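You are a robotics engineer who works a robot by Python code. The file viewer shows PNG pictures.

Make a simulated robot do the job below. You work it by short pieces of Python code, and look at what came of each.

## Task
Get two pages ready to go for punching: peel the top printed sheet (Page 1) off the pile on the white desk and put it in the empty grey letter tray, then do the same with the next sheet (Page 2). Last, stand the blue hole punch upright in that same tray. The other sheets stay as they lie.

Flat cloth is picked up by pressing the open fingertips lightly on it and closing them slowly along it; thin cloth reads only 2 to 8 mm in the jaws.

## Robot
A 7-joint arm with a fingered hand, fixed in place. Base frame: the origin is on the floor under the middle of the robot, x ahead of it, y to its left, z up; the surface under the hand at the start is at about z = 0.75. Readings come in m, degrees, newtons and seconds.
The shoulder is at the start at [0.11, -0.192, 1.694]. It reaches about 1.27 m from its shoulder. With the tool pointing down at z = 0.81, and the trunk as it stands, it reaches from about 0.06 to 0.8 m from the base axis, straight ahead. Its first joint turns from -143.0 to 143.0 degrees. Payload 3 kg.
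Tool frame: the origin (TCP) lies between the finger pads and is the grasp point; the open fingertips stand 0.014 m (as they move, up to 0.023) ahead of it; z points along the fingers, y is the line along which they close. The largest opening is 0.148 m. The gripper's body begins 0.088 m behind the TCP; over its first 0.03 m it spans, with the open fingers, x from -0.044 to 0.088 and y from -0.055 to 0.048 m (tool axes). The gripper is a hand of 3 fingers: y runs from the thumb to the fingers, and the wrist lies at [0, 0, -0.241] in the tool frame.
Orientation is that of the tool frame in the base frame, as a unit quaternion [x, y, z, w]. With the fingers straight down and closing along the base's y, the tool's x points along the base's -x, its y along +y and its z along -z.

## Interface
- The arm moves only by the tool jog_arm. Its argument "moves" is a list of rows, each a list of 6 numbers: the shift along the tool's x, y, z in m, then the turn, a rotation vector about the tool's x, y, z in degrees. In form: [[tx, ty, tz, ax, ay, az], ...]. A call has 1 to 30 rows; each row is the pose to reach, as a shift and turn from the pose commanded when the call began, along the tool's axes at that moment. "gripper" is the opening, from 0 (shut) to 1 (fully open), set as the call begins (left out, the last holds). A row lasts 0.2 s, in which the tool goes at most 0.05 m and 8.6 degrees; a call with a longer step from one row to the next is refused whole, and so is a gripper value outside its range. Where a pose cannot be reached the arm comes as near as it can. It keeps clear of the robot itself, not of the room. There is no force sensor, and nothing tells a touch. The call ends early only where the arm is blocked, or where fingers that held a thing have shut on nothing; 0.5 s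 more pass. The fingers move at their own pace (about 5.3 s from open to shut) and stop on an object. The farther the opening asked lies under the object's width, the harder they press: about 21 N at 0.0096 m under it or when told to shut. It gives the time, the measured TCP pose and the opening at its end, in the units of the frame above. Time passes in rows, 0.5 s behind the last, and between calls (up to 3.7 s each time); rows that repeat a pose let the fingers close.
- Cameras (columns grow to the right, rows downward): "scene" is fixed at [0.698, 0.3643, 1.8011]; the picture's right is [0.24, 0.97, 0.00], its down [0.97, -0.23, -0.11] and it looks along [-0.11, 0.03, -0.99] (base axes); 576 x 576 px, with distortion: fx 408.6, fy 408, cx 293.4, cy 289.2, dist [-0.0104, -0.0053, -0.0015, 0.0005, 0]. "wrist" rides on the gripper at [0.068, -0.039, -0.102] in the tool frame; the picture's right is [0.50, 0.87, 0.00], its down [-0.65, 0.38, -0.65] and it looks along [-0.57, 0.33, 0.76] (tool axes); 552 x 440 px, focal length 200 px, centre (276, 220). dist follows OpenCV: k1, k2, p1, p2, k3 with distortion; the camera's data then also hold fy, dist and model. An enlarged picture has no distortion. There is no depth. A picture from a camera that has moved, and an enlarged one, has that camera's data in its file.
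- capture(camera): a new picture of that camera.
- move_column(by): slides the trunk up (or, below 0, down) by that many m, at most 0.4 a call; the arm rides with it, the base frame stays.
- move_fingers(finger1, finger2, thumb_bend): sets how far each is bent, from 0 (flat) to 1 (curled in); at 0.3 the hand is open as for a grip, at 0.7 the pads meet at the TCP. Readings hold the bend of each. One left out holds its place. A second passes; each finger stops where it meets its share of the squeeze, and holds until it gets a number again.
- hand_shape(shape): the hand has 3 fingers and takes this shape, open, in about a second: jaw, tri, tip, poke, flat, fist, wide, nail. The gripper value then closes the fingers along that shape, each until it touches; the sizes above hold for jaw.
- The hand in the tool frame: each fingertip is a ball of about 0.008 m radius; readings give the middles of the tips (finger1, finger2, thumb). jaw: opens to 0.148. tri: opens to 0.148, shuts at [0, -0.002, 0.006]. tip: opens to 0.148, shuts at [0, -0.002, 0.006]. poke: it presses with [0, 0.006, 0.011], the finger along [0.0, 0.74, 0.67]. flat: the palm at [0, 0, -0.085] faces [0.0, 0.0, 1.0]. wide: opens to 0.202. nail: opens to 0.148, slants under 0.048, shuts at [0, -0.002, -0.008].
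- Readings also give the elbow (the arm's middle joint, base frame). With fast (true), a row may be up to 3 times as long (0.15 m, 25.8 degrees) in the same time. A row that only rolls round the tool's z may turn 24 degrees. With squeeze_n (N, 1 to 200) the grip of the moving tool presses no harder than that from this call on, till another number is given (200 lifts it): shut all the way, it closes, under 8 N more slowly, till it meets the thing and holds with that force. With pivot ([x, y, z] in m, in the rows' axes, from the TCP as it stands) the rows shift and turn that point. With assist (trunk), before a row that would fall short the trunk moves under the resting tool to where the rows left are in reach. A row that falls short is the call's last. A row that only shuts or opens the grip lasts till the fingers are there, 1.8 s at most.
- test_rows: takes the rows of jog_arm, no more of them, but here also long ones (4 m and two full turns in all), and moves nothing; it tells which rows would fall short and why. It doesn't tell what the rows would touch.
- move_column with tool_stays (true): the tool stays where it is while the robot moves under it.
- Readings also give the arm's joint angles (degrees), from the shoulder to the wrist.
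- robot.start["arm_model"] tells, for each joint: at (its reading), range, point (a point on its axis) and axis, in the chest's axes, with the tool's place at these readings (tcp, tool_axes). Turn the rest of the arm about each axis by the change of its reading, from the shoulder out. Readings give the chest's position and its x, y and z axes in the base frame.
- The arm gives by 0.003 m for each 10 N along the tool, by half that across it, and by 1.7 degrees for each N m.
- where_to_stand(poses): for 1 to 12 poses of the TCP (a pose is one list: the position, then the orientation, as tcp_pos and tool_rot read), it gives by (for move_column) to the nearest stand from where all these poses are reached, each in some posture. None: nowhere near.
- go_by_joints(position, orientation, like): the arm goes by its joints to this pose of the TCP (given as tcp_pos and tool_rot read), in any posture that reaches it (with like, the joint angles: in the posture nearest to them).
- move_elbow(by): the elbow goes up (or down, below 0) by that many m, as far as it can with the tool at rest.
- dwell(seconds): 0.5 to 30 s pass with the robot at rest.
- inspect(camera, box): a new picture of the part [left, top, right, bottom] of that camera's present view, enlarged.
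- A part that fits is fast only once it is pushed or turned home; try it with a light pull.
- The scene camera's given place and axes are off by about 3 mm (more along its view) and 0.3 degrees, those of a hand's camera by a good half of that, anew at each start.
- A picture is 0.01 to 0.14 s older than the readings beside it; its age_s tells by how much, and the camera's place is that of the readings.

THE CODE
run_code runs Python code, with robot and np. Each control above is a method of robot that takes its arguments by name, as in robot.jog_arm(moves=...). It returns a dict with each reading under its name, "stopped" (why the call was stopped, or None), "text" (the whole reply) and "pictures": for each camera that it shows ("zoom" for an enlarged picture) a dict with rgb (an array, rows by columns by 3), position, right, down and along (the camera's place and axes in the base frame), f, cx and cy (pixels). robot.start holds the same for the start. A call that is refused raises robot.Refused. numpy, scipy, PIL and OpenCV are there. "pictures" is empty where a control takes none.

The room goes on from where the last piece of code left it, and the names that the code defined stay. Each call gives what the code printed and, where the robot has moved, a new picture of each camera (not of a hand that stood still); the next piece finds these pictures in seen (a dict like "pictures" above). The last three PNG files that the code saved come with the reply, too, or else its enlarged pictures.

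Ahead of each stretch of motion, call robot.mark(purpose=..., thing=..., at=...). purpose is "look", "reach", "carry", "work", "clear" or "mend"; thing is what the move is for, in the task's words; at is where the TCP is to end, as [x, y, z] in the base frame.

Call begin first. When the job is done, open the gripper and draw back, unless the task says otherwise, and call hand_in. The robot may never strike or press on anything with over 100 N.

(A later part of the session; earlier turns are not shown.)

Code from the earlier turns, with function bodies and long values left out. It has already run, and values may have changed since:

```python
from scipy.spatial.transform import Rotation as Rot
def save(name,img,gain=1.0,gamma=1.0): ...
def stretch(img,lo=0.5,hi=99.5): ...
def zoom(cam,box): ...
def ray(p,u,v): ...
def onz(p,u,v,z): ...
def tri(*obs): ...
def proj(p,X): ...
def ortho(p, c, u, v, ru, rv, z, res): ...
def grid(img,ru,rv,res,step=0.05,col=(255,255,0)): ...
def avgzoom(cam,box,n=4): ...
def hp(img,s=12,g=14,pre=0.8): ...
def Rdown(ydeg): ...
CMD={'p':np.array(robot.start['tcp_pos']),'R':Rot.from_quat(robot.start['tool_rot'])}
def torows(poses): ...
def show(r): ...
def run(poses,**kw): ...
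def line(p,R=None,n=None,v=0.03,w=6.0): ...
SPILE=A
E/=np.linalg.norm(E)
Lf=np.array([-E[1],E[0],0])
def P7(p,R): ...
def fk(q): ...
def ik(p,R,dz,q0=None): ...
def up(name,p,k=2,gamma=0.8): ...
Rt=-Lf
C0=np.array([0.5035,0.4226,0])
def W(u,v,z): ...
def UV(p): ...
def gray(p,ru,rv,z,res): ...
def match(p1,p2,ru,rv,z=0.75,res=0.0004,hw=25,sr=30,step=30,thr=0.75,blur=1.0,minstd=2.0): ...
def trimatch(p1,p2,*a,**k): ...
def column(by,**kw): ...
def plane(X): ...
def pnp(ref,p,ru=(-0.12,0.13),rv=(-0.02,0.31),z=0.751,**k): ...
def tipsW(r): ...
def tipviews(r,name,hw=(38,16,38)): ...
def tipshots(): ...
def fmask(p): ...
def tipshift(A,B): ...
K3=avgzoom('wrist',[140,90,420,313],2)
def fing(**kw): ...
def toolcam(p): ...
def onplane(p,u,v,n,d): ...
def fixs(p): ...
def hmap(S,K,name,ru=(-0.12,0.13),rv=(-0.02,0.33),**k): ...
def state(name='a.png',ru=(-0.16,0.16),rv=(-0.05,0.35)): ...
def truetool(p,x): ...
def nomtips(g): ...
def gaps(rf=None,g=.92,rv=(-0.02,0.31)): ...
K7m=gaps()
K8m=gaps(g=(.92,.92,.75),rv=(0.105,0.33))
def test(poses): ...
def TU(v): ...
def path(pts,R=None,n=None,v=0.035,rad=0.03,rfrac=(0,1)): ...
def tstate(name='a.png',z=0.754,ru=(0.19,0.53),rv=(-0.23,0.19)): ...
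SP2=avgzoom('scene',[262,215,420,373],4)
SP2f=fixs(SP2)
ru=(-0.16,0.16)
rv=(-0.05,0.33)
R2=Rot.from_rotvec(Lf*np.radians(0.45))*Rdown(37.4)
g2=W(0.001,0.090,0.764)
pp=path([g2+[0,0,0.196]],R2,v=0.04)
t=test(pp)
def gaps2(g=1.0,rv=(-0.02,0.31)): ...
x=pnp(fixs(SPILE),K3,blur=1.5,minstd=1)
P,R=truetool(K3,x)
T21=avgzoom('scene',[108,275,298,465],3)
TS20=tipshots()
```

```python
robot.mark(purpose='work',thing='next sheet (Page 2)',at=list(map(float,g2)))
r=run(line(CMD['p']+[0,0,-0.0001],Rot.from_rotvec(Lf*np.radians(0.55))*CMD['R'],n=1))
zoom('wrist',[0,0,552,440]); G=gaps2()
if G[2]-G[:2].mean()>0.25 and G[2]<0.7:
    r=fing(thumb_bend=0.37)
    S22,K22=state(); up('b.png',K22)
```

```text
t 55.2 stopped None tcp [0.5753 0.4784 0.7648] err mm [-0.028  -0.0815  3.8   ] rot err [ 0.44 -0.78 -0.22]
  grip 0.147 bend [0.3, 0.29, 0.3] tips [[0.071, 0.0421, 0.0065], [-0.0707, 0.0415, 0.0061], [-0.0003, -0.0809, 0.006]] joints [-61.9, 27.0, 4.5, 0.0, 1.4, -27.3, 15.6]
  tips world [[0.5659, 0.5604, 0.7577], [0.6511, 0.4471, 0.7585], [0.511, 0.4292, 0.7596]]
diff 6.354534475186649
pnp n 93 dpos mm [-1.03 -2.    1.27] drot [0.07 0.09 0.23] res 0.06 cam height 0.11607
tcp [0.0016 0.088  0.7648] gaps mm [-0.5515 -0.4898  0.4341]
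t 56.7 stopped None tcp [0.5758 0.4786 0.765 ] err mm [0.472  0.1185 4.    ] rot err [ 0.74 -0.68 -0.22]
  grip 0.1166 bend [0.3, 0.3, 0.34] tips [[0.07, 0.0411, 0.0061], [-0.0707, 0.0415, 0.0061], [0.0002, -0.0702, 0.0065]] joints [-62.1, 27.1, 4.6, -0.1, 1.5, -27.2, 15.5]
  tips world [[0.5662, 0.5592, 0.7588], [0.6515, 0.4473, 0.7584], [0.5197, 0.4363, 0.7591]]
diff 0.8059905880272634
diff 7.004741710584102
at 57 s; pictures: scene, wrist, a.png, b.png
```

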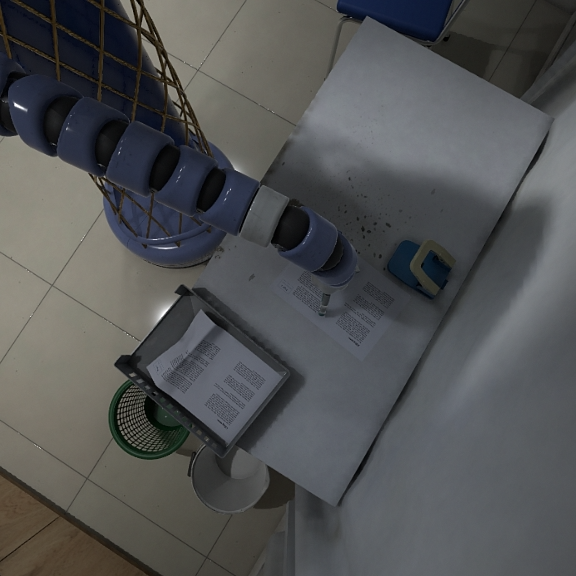

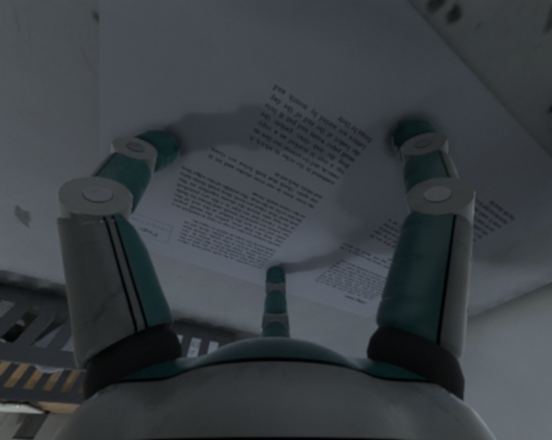

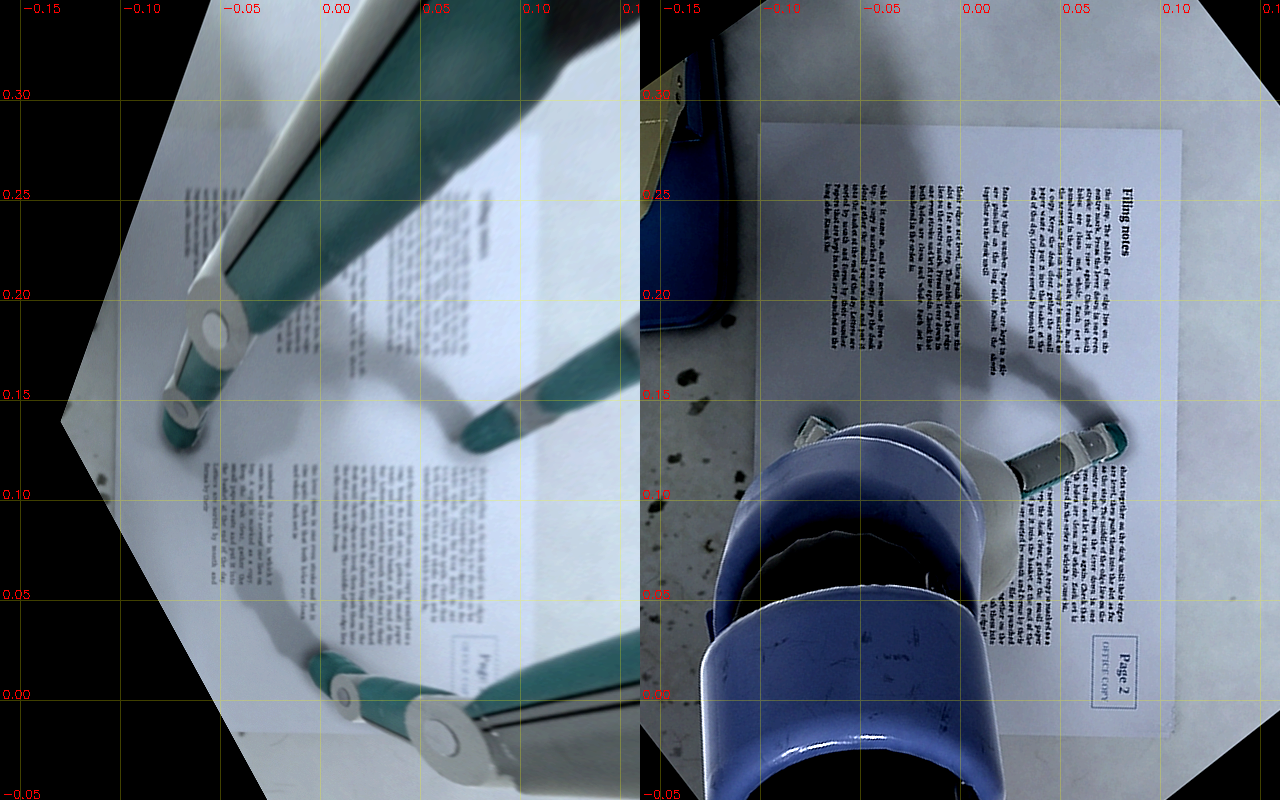

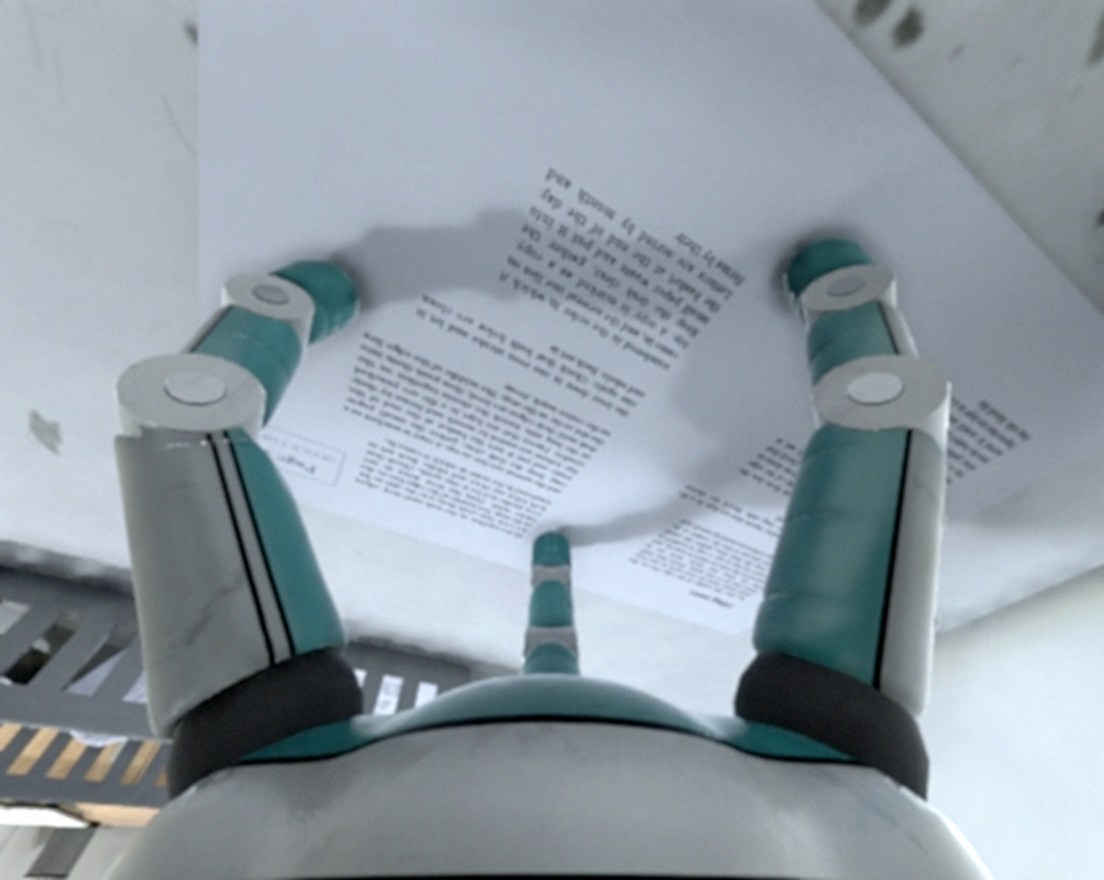

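```python
G=gaps2(g=(1,1,.84)); G=gaps2(g=(1,1,.84),rv=(0.09,0.31))
K22m=avgzoom('wrist',[140,60,440,300],2)
U=hmap(S22,K22m,'c.png')
x=pnp(fixs(SPILE),K8m,rv=(0.105,0.33),blur=1.5,minstd=1); P,R=truetool(K8m,x); print('Page 1, after good stroke:',((P+R.apply(nomtips((.92,.92,.75))))[:,2]-0.759)*1000)
```

```text
diff 1.0722812362758014
pnp n 93 dpos mm [-1.45 -0.46  0.88] drot [ 0.16  0.03 -0.01] res 0.06 cam height 0.11638
tcp [0.0017 0.0883 0.765 ] gaps mm [-0.0765 -0.3644  0.4308]
diff 5.655175395256917
pnp n 30 dpos mm [-1.49 -0.59  0.91] drot [0.19 0.03 0.02] res 0.08 cam height 0.11641
tcp [0.0017 0.0883 0.765 ] gaps mm [-0.0193 -0.3615  0.4218]
diff 0.8078502415458937
136 z med 0.7505 sd 0.0011 res 0.0002 at [0.0537 0.1301 0.7505]
pnp n 46 dpos mm [-6.37 -6.73 -0.13] drot [0.33 0.07 1.22] res 0.14 cam height 0.11617
Page 1, after good stroke: [ 0.0511 -0.7704 -0.2218]
at 57 s; pictures: c.png
```

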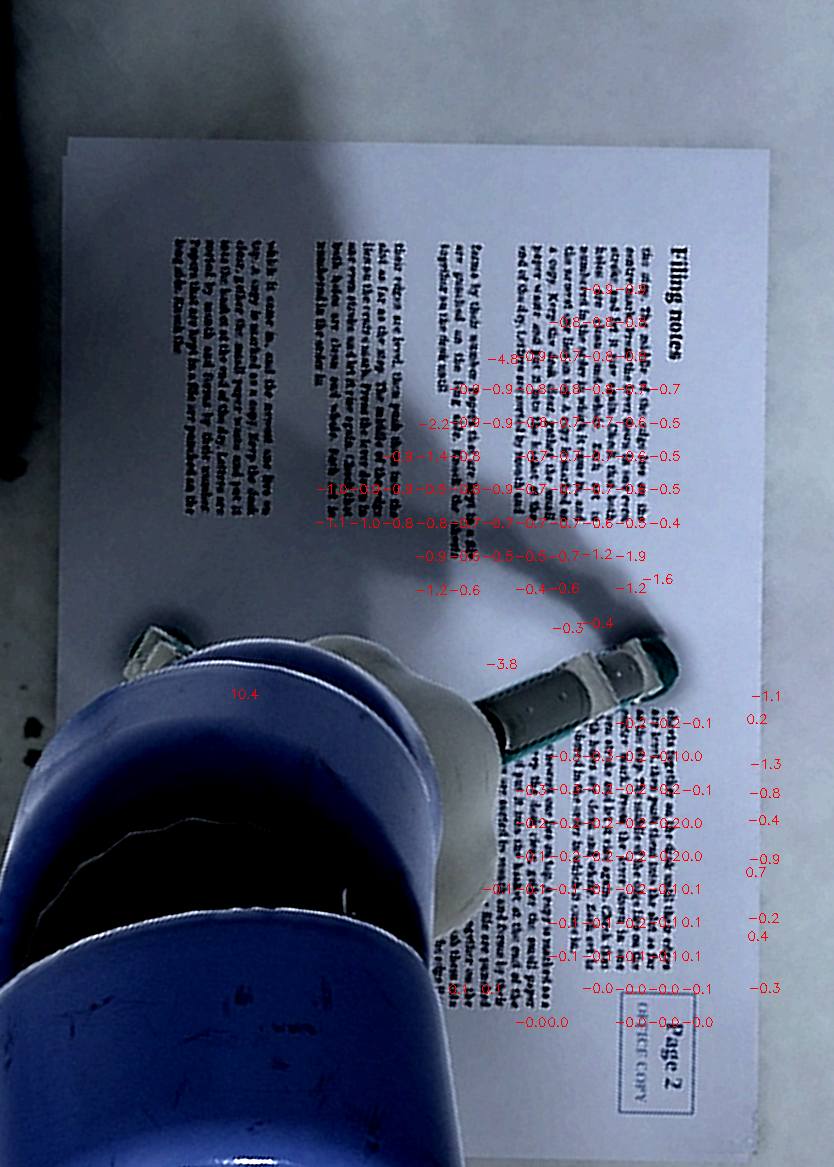

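```python
r=run(line(CMD['p']+[0,0,-0.0009],Rot.from_rotvec(Lf*np.radians(-0.15))*CMD['R'],n=1))
zoom('wrist',[0,0,552,440]); G=gaps2(g=(1,1,.84))
if G[2]<0.25:
    r=fing(thumb_bend=0.44)
    S23,K23=state(); up('b.png',K23)
```

```text
t 57.5 stopped None tcp [0.5755 0.4774 0.7642] err mm [ 0.172  -1.0815  4.1   ] rot err [ 0.65 -0.81 -0.22]
  grip 0.1152 bend [0.3, 0.3, 0.35] tips [[0.0712, 0.0414, 0.0059], [-0.0705, 0.0422, 0.0058], [-0.0007, -0.0671, 0.0062]] joints [-53.5, 28.4, -1.2, -2.2, -0.1, -25.6, 18.7]
  tips world [[0.5654, 0.5591, 0.7581], [0.6517, 0.4467, 0.7582], [0.5224, 0.4363, 0.7583]]
diff 5.651233805445762
pnp n 95 dpos mm [-1.75 -1.07  0.91] drot [ 0.18  0.03 -0.01] res 0.06 cam height 0.11621
tcp [0.0018 0.0878 0.7649] gaps mm [-0.1974 -0.4308  0.2659]
at 57 s; pictures: scene, wrist, 345_zoom.png, 346_zoom.png, 347_zoom.png
```

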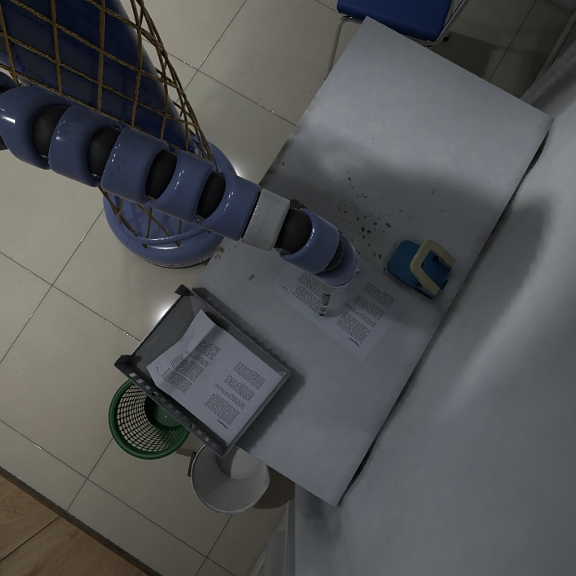

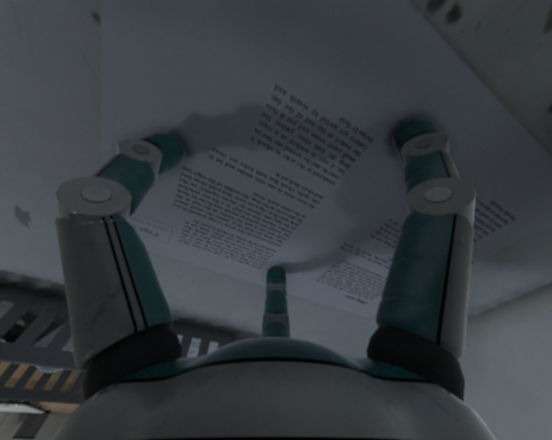

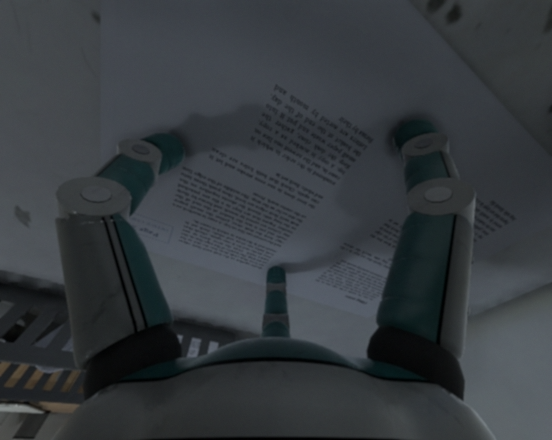

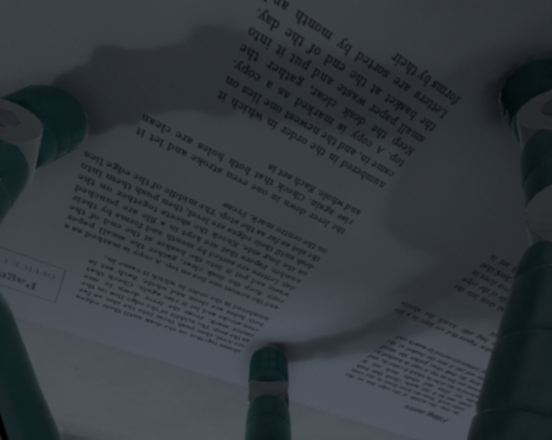

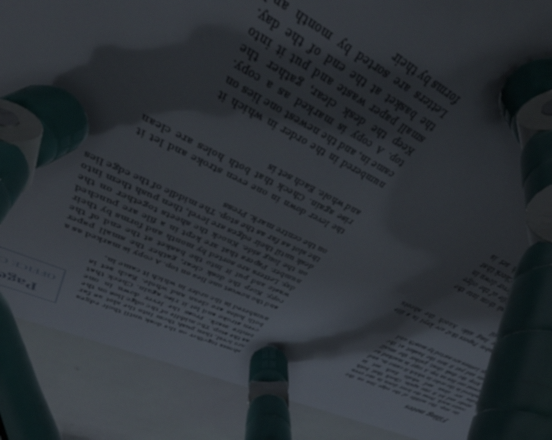

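```python
r=fing(thumb_bend=0.425)
S23,K23=state(); up('b.png',K23)
G=gaps2(g=(1,1,.7),rv=(0.105,0.31))
```

```text
t 58.5 stopped None tcp [0.5756 0.477  0.764 ] err mm [ 0.272  -1.4815  3.9   ] rot err [ 0.65 -0.81 -0.22]
  grip 0.1066 bend [0.29, 0.3, 0.39] tips [[0.0712, 0.0414, 0.0059], [-0.0705, 0.0422, 0.0058], [-0.0002, -0.0563, 0.0051]] joints [-53.4, 28.5, -1.2, -2.3, -0.2, -25.5, 18.7]
  tips world [[0.5655, 0.5587, 0.7579], [0.6518, 0.4463, 0.758], [0.5308, 0.4428, 0.7592]]
diff 0.8076202015817902
diff 2.905253623188406
diff 4.206061978480457
pnp n 26 dpos mm [-0.67 -2.67  1.29] drot [0.08 0.09 0.04] res 0.08 cam height 0.11589
tcp [0.0023 0.0873 0.7647] gaps mm [-0.4497 -0.547  -0.0671]
at 58 s; pictures: scene, wrist, a.png, b.png
```

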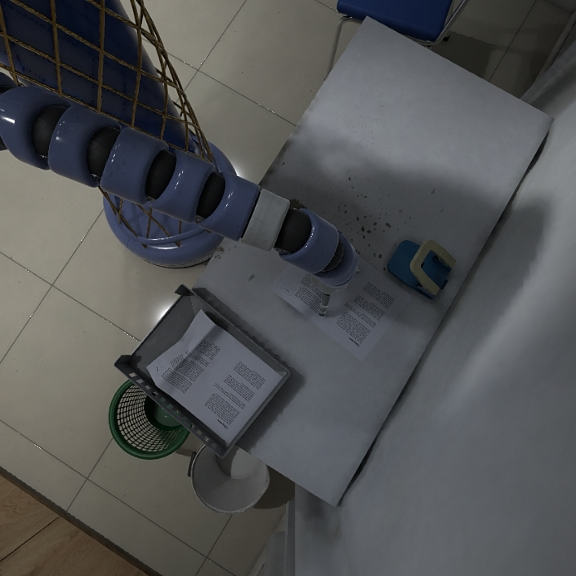

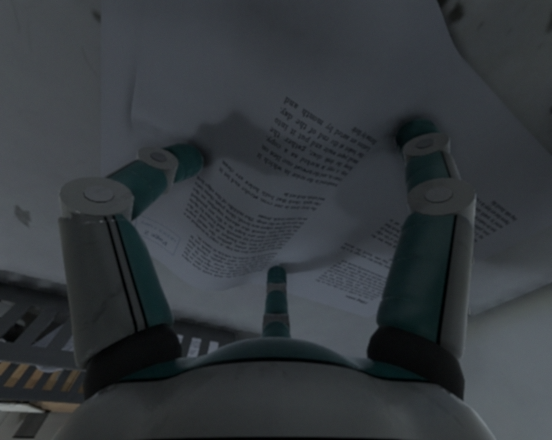

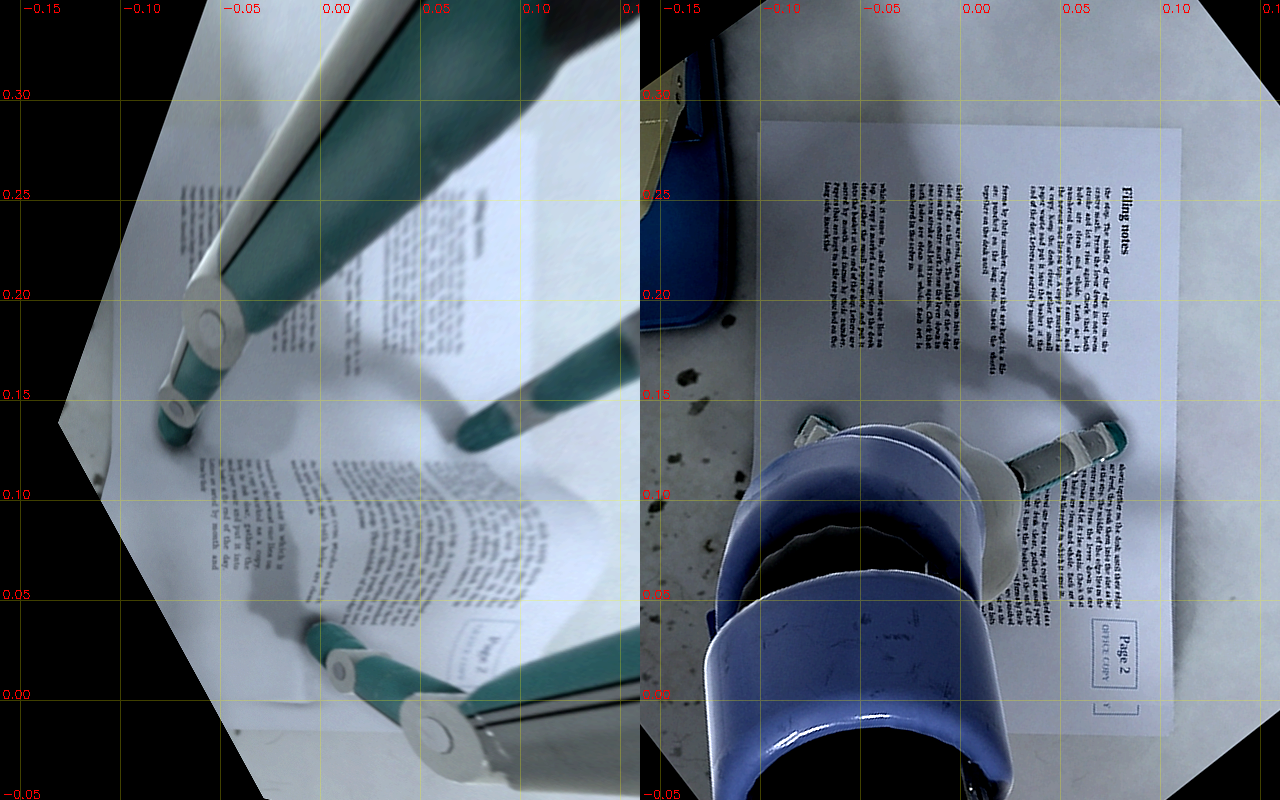

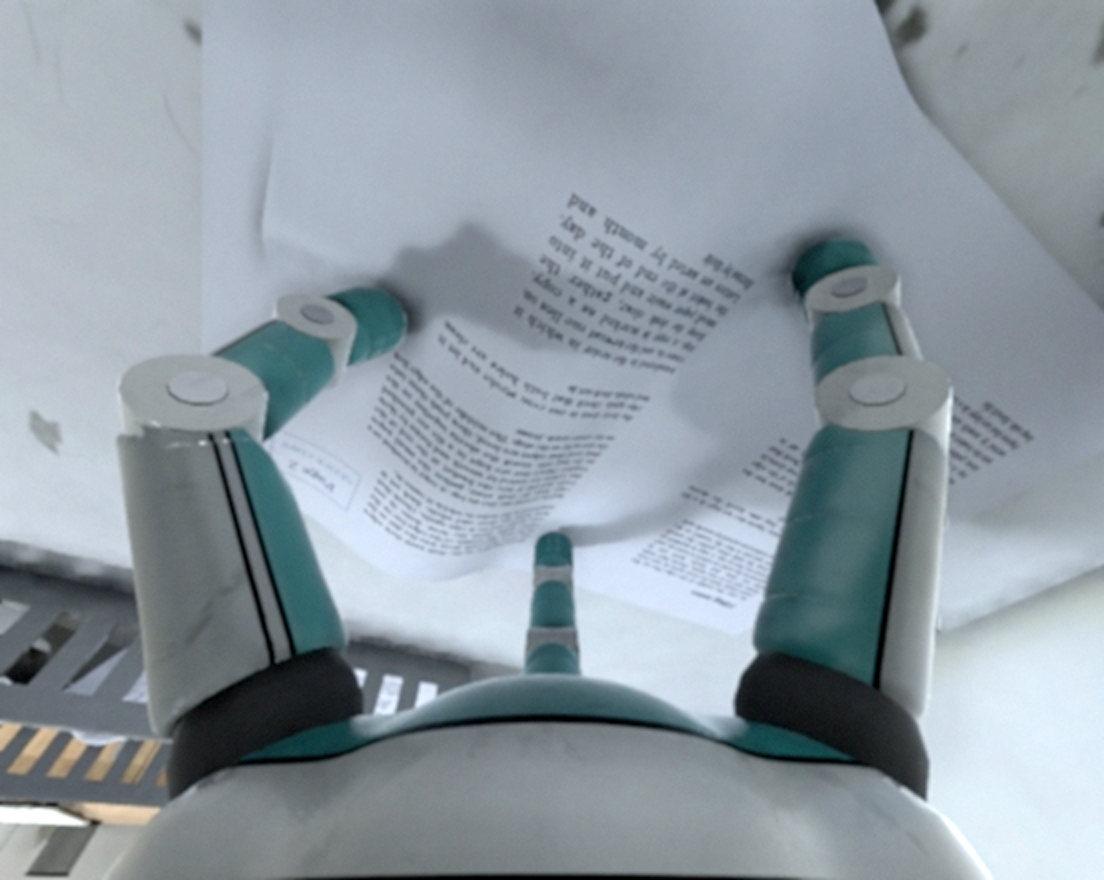

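```python
r=fing(thumb_bend=0.485)
r=fing(thumb_bend=0.54,finger1=0.37,finger2=0.37)
S24,K24=state(); up('b.png',K24)
```

```text
t 59.5 stopped None tcp [0.5758 0.4771 0.7642] err mm [ 0.472  -1.3815  4.1   ] rot err [ 0.76 -0.87 -0.22]
  grip 0.0968 bend [0.3, 0.3, 0.44] tips [[0.0712, 0.0414, 0.0059], [-0.0705, 0.0422, 0.0058], [-0.0002, -0.0439, 0.005]] joints [-53.4, 28.6, -1.2, -2.4, -0.2, -25.4, 18.7]
  tips world [[0.5657, 0.5588, 0.7583], [0.652, 0.4464, 0.7582], [0.5409, 0.4504, 0.7593]]
t 61.0 stopped None tcp [0.5743 0.4767 0.7636] err mm [-1.028  -1.7815  3.5   ] rot err [ 0.24 -0.1  -0.22]
  grip 0.0838 bend [0.34, 0.34, 0.53] tips [[0.0634, 0.0374, 0.0051], [-0.0634, 0.0366, 0.0045], [-0.0002, -0.0376, 0.0046]] joints [-53.5, 27.8, -1.1, -1.0, 0.0, -26.7, 18.5]
  tips world [[0.5657, 0.5498, 0.7579], [0.6417, 0.4483, 0.7583], [0.5444, 0.4538, 0.7597]]
diff 0.8057745788323045
diff 7.827009222661396
at 61 s; pictures: scene, wrist, a.png, b.png
```

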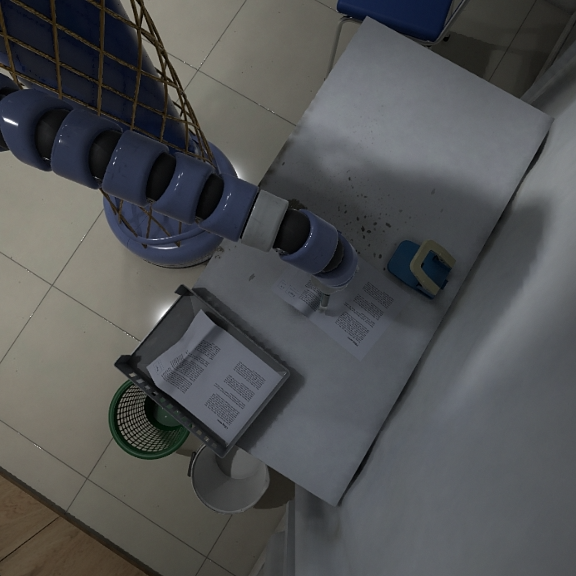

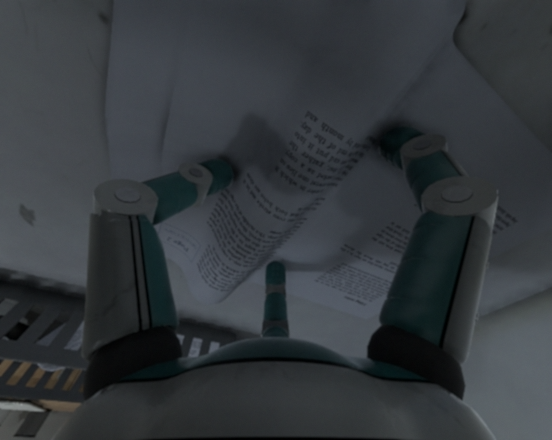

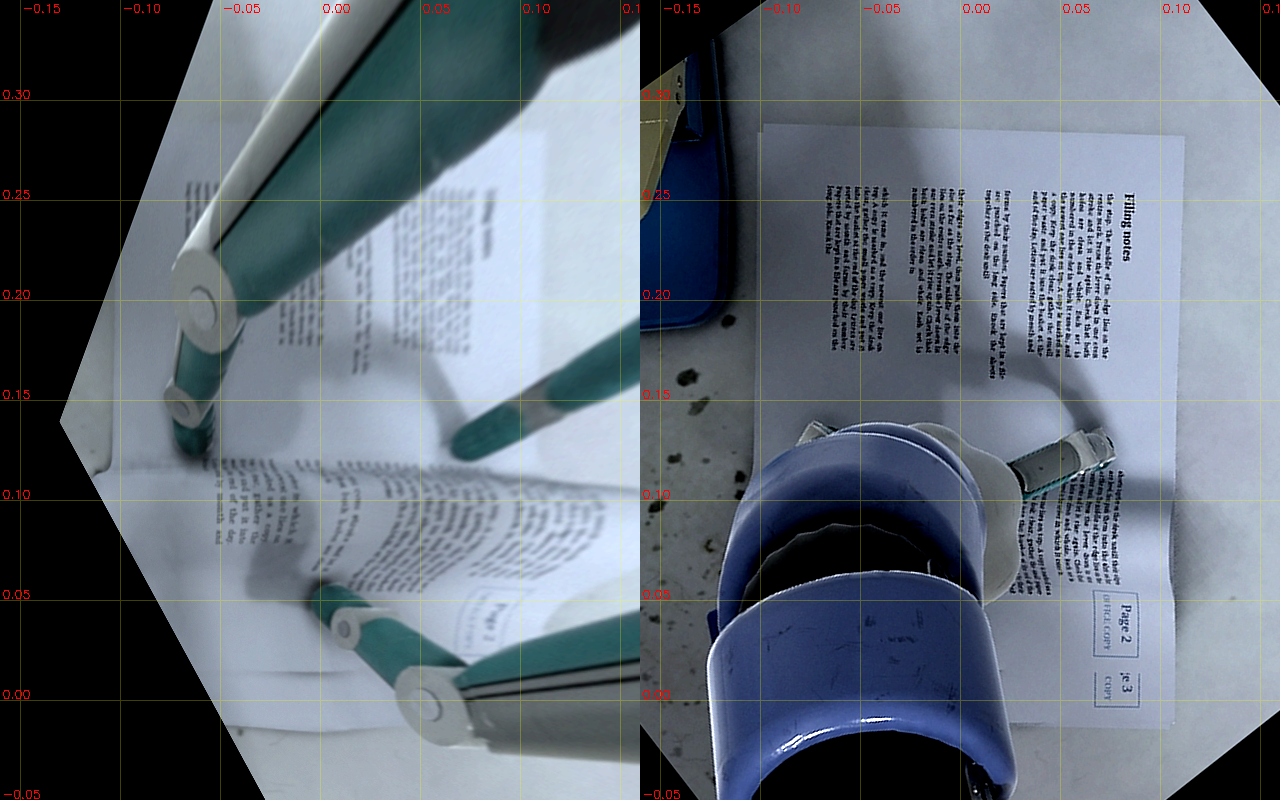

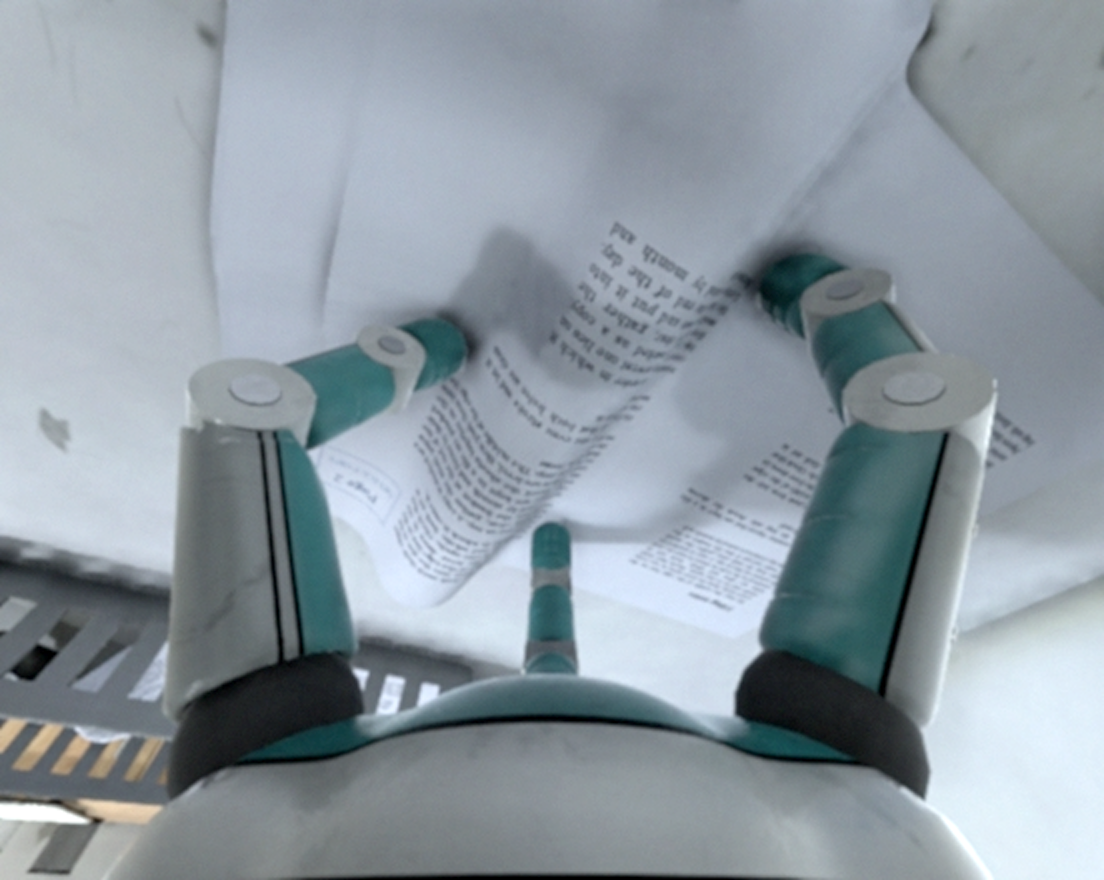

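```python
r=run(line(CMD['p']+[0,0,0.001],n=1))
r=fing(thumb_bend=0.60)
S25,K25=state(); up('b.png',K25)
```

```text
t 61.5 stopped None tcp [0.5752 0.4778 0.7642] err mm [-0.128  -0.6815  3.1   ] rot err [ 0.19 -0.2  -0.22]
  grip 0.0826 bend [0.35, 0.35, 0.53] tips [[0.0621, 0.0366, 0.0045], [-0.0631, 0.0354, 0.0047], [-0.0002, -0.0384, 0.0059]] joints [-53.6, 27.5, -1.1, -0.6, 0.0, -27.0, 18.5]
  tips world [[0.5668, 0.5493, 0.759], [0.6415, 0.4489, 0.7589], [0.5446, 0.4544, 0.759]]
t 62.4 stopped None tcp [0.5754 0.4747 0.7651] err mm [ 0.072  -3.7815  4.    ] rot err [-0.07 -0.2  -0.27]
  grip 0.0753 bend [0.36, 0.36, 0.59] tips [[0.0623, 0.0365, 0.0051], [-0.0618, 0.0355, 0.0056], [-0.0003, -0.0291, 0.0066]] joints [-53.6, 27.4, -1.0, -0.4, 0.0, -27.2, 18.4]
  tips world [[0.5668, 0.5463, 0.759], [0.6409, 0.4468, 0.759], [0.5523, 0.4568, 0.7591]]
diff 0.8068234792952675
diff 4.5769886363636365
at 62 s; pictures: scene, wrist, a.png, b.png
```

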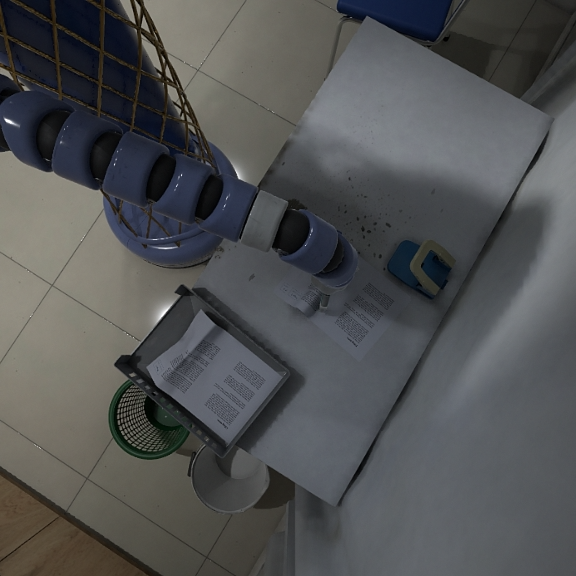

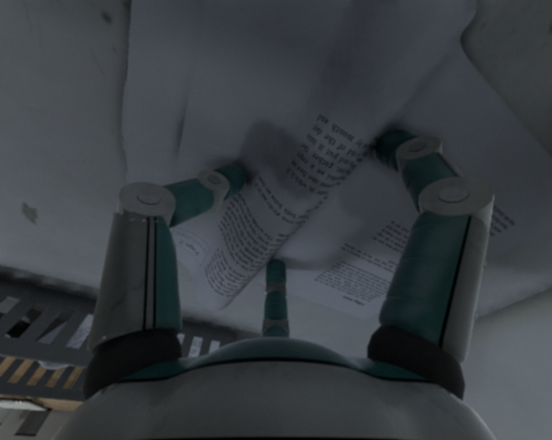

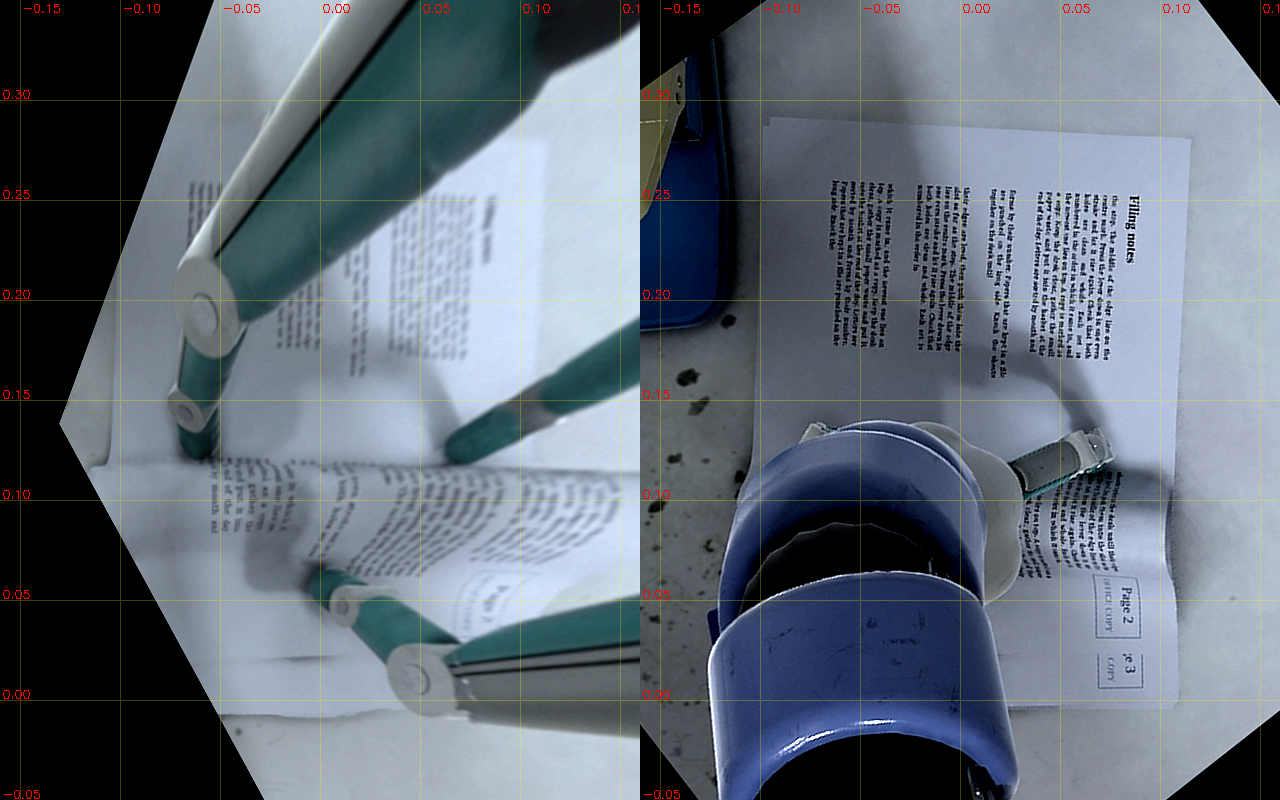

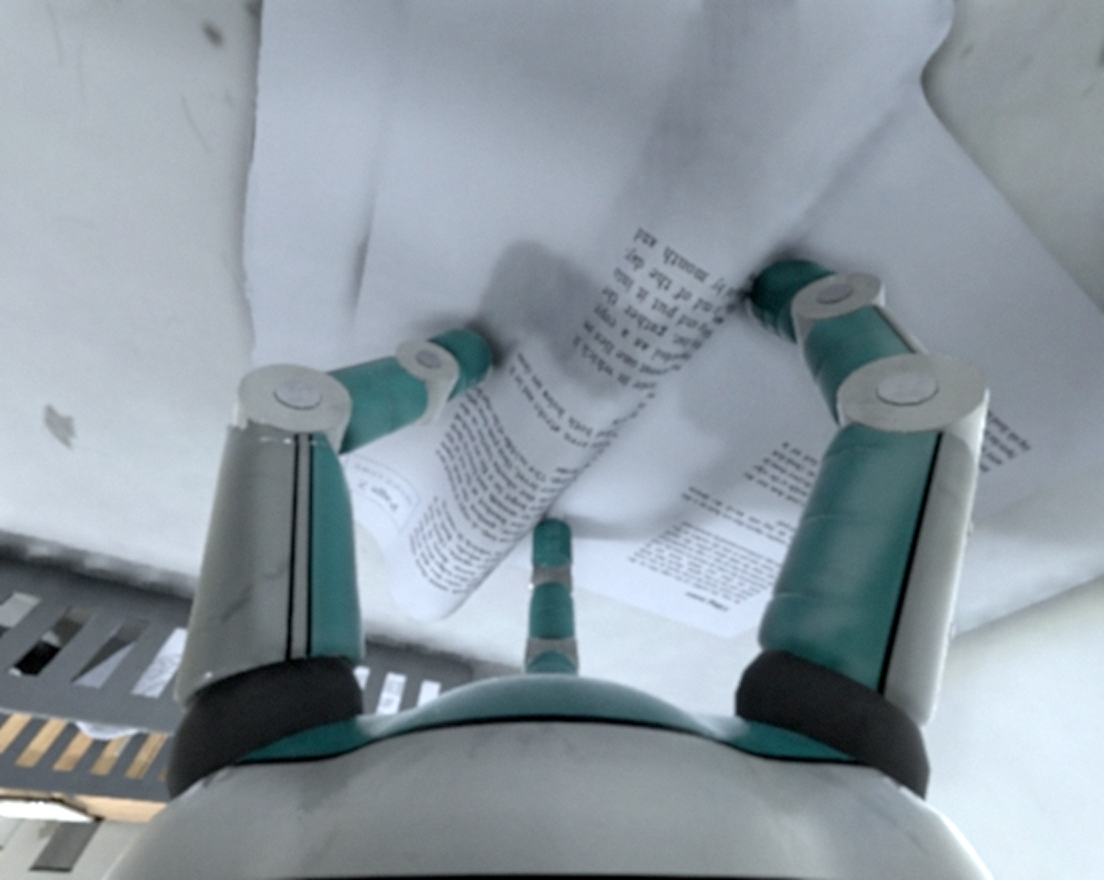

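```python
robot.mark(purpose='mend',thing='pile of sheets',at=list(map(float,g2+[0,0,0.002])))
r=run(line(CMD['p']+[0,0,0.0018],n=3))
S26,K26=state(); up('b.png',K26)
```

```text
t 63.5 stopped None tcp [0.5757 0.4752 0.7651] err mm [ 0.372  -3.2815  2.2   ] rot err [ 0.03 -0.25 -0.27]
  grip 0.075 bend [0.36, 0.36, 0.59] tips [[0.0623, 0.0365, 0.0051], [-0.0612, 0.0361, 0.0055], [-0.0007, -0.0294, 0.0062]] joints [-53.5, 27.7, -1.1, -0.8, 0.0, -26.9, 18.5]
  tips world [[0.5671, 0.5468, 0.7592], [0.6413, 0.4481, 0.7591], [0.5526, 0.4568, 0.7595]]
diff 0.806348259066358
diff 3.6986536561264822
at 64 s; pictures: scene, wrist, a.png, b.png
```

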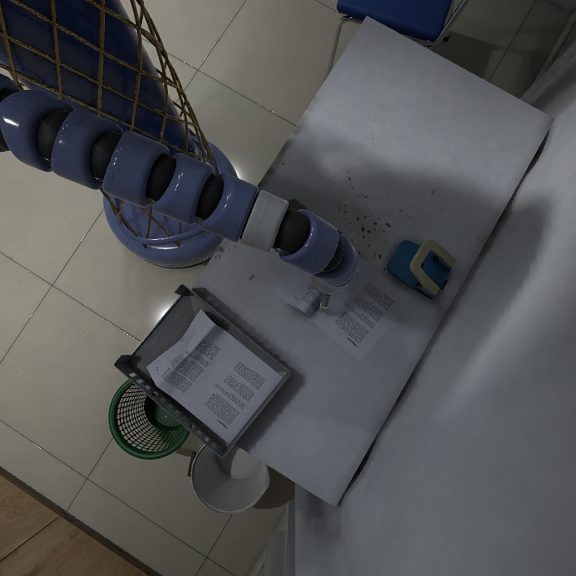

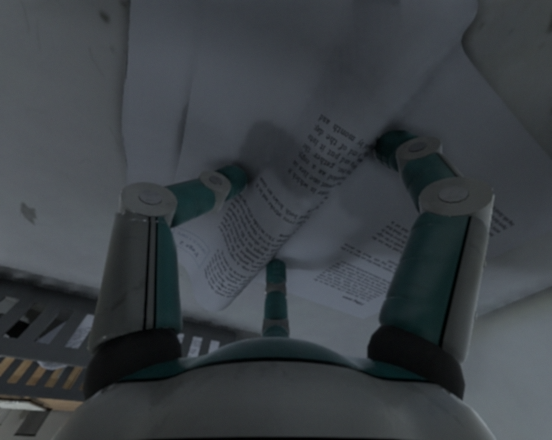

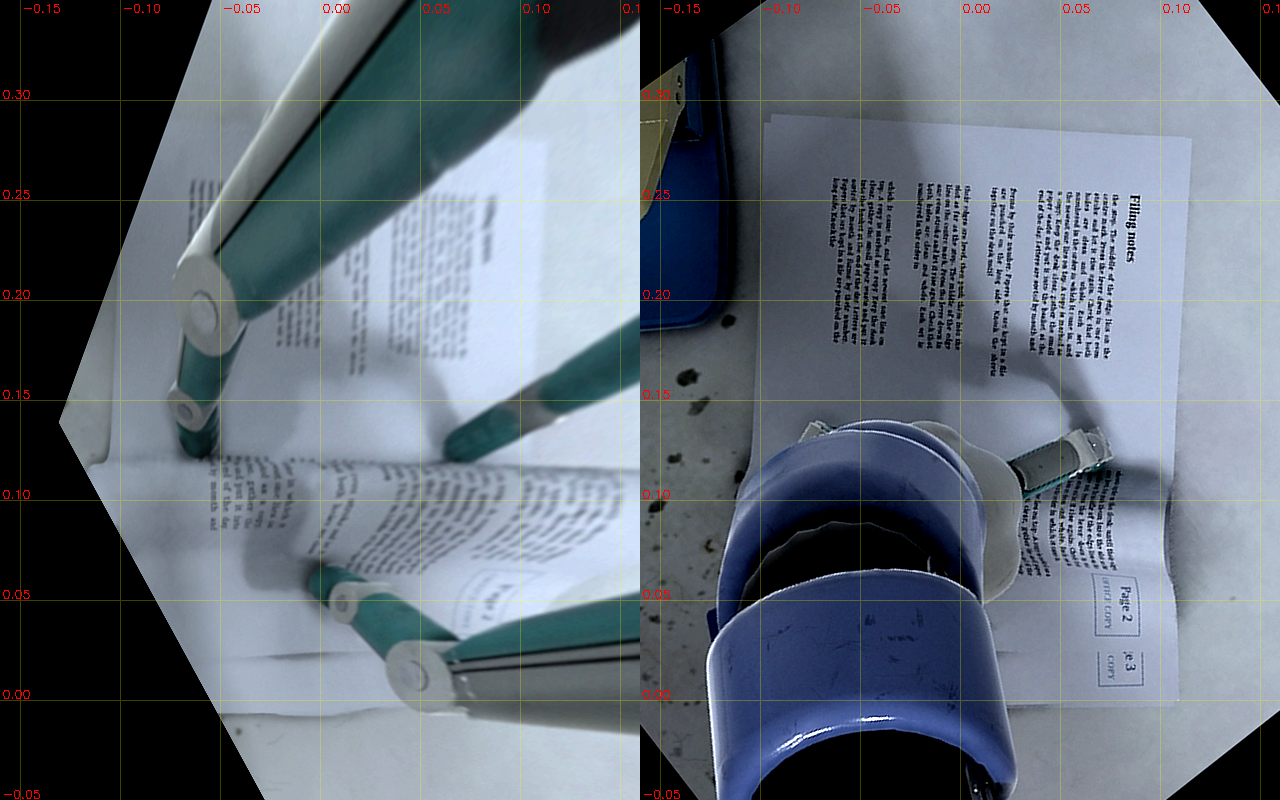

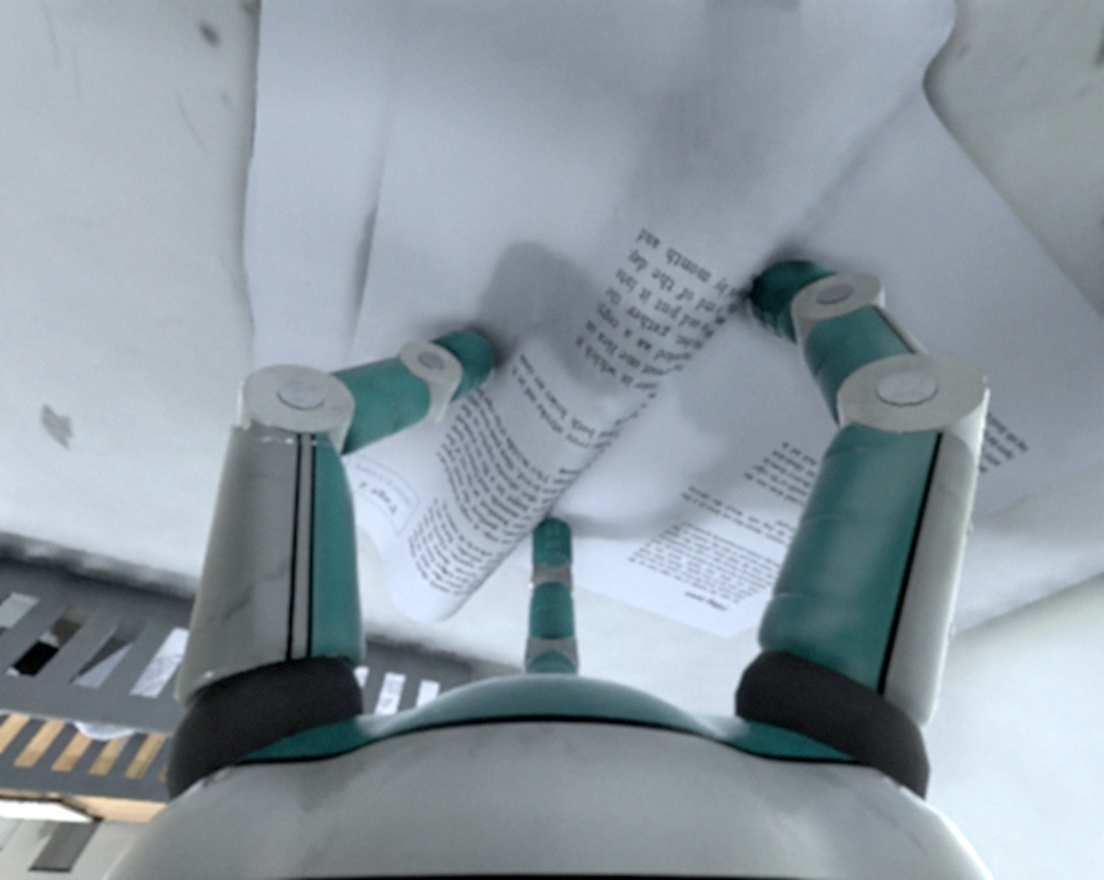

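```python
r=run(line(CMD['p']+[0,0,0.0012],n=2))
S27,K27=state(); up('b.png',K27)
```

```text
t 64.2 stopped None tcp [0.5754 0.4751 0.7652] err mm [ 0.072  -3.3815  1.1   ] rot err [ 0.14 -0.3  -0.22]
  grip 0.0747 bend [0.36, 0.36, 0.59] tips [[0.0623, 0.0365, 0.0051], [-0.0612, 0.0361, 0.0055], [-0.0007, -0.0294, 0.0062]] joints [-53.4, 28.0, -1.2, -1.3, -0.1, -26.5, 18.5]
  tips world [[0.5668, 0.5467, 0.7594], [0.6411, 0.4481, 0.7592], [0.5523, 0.4567, 0.7595]]
diff 0.806223677019033
diff 2.453244400527009
at 64 s; pictures: scene, wrist, a.png, b.png
```

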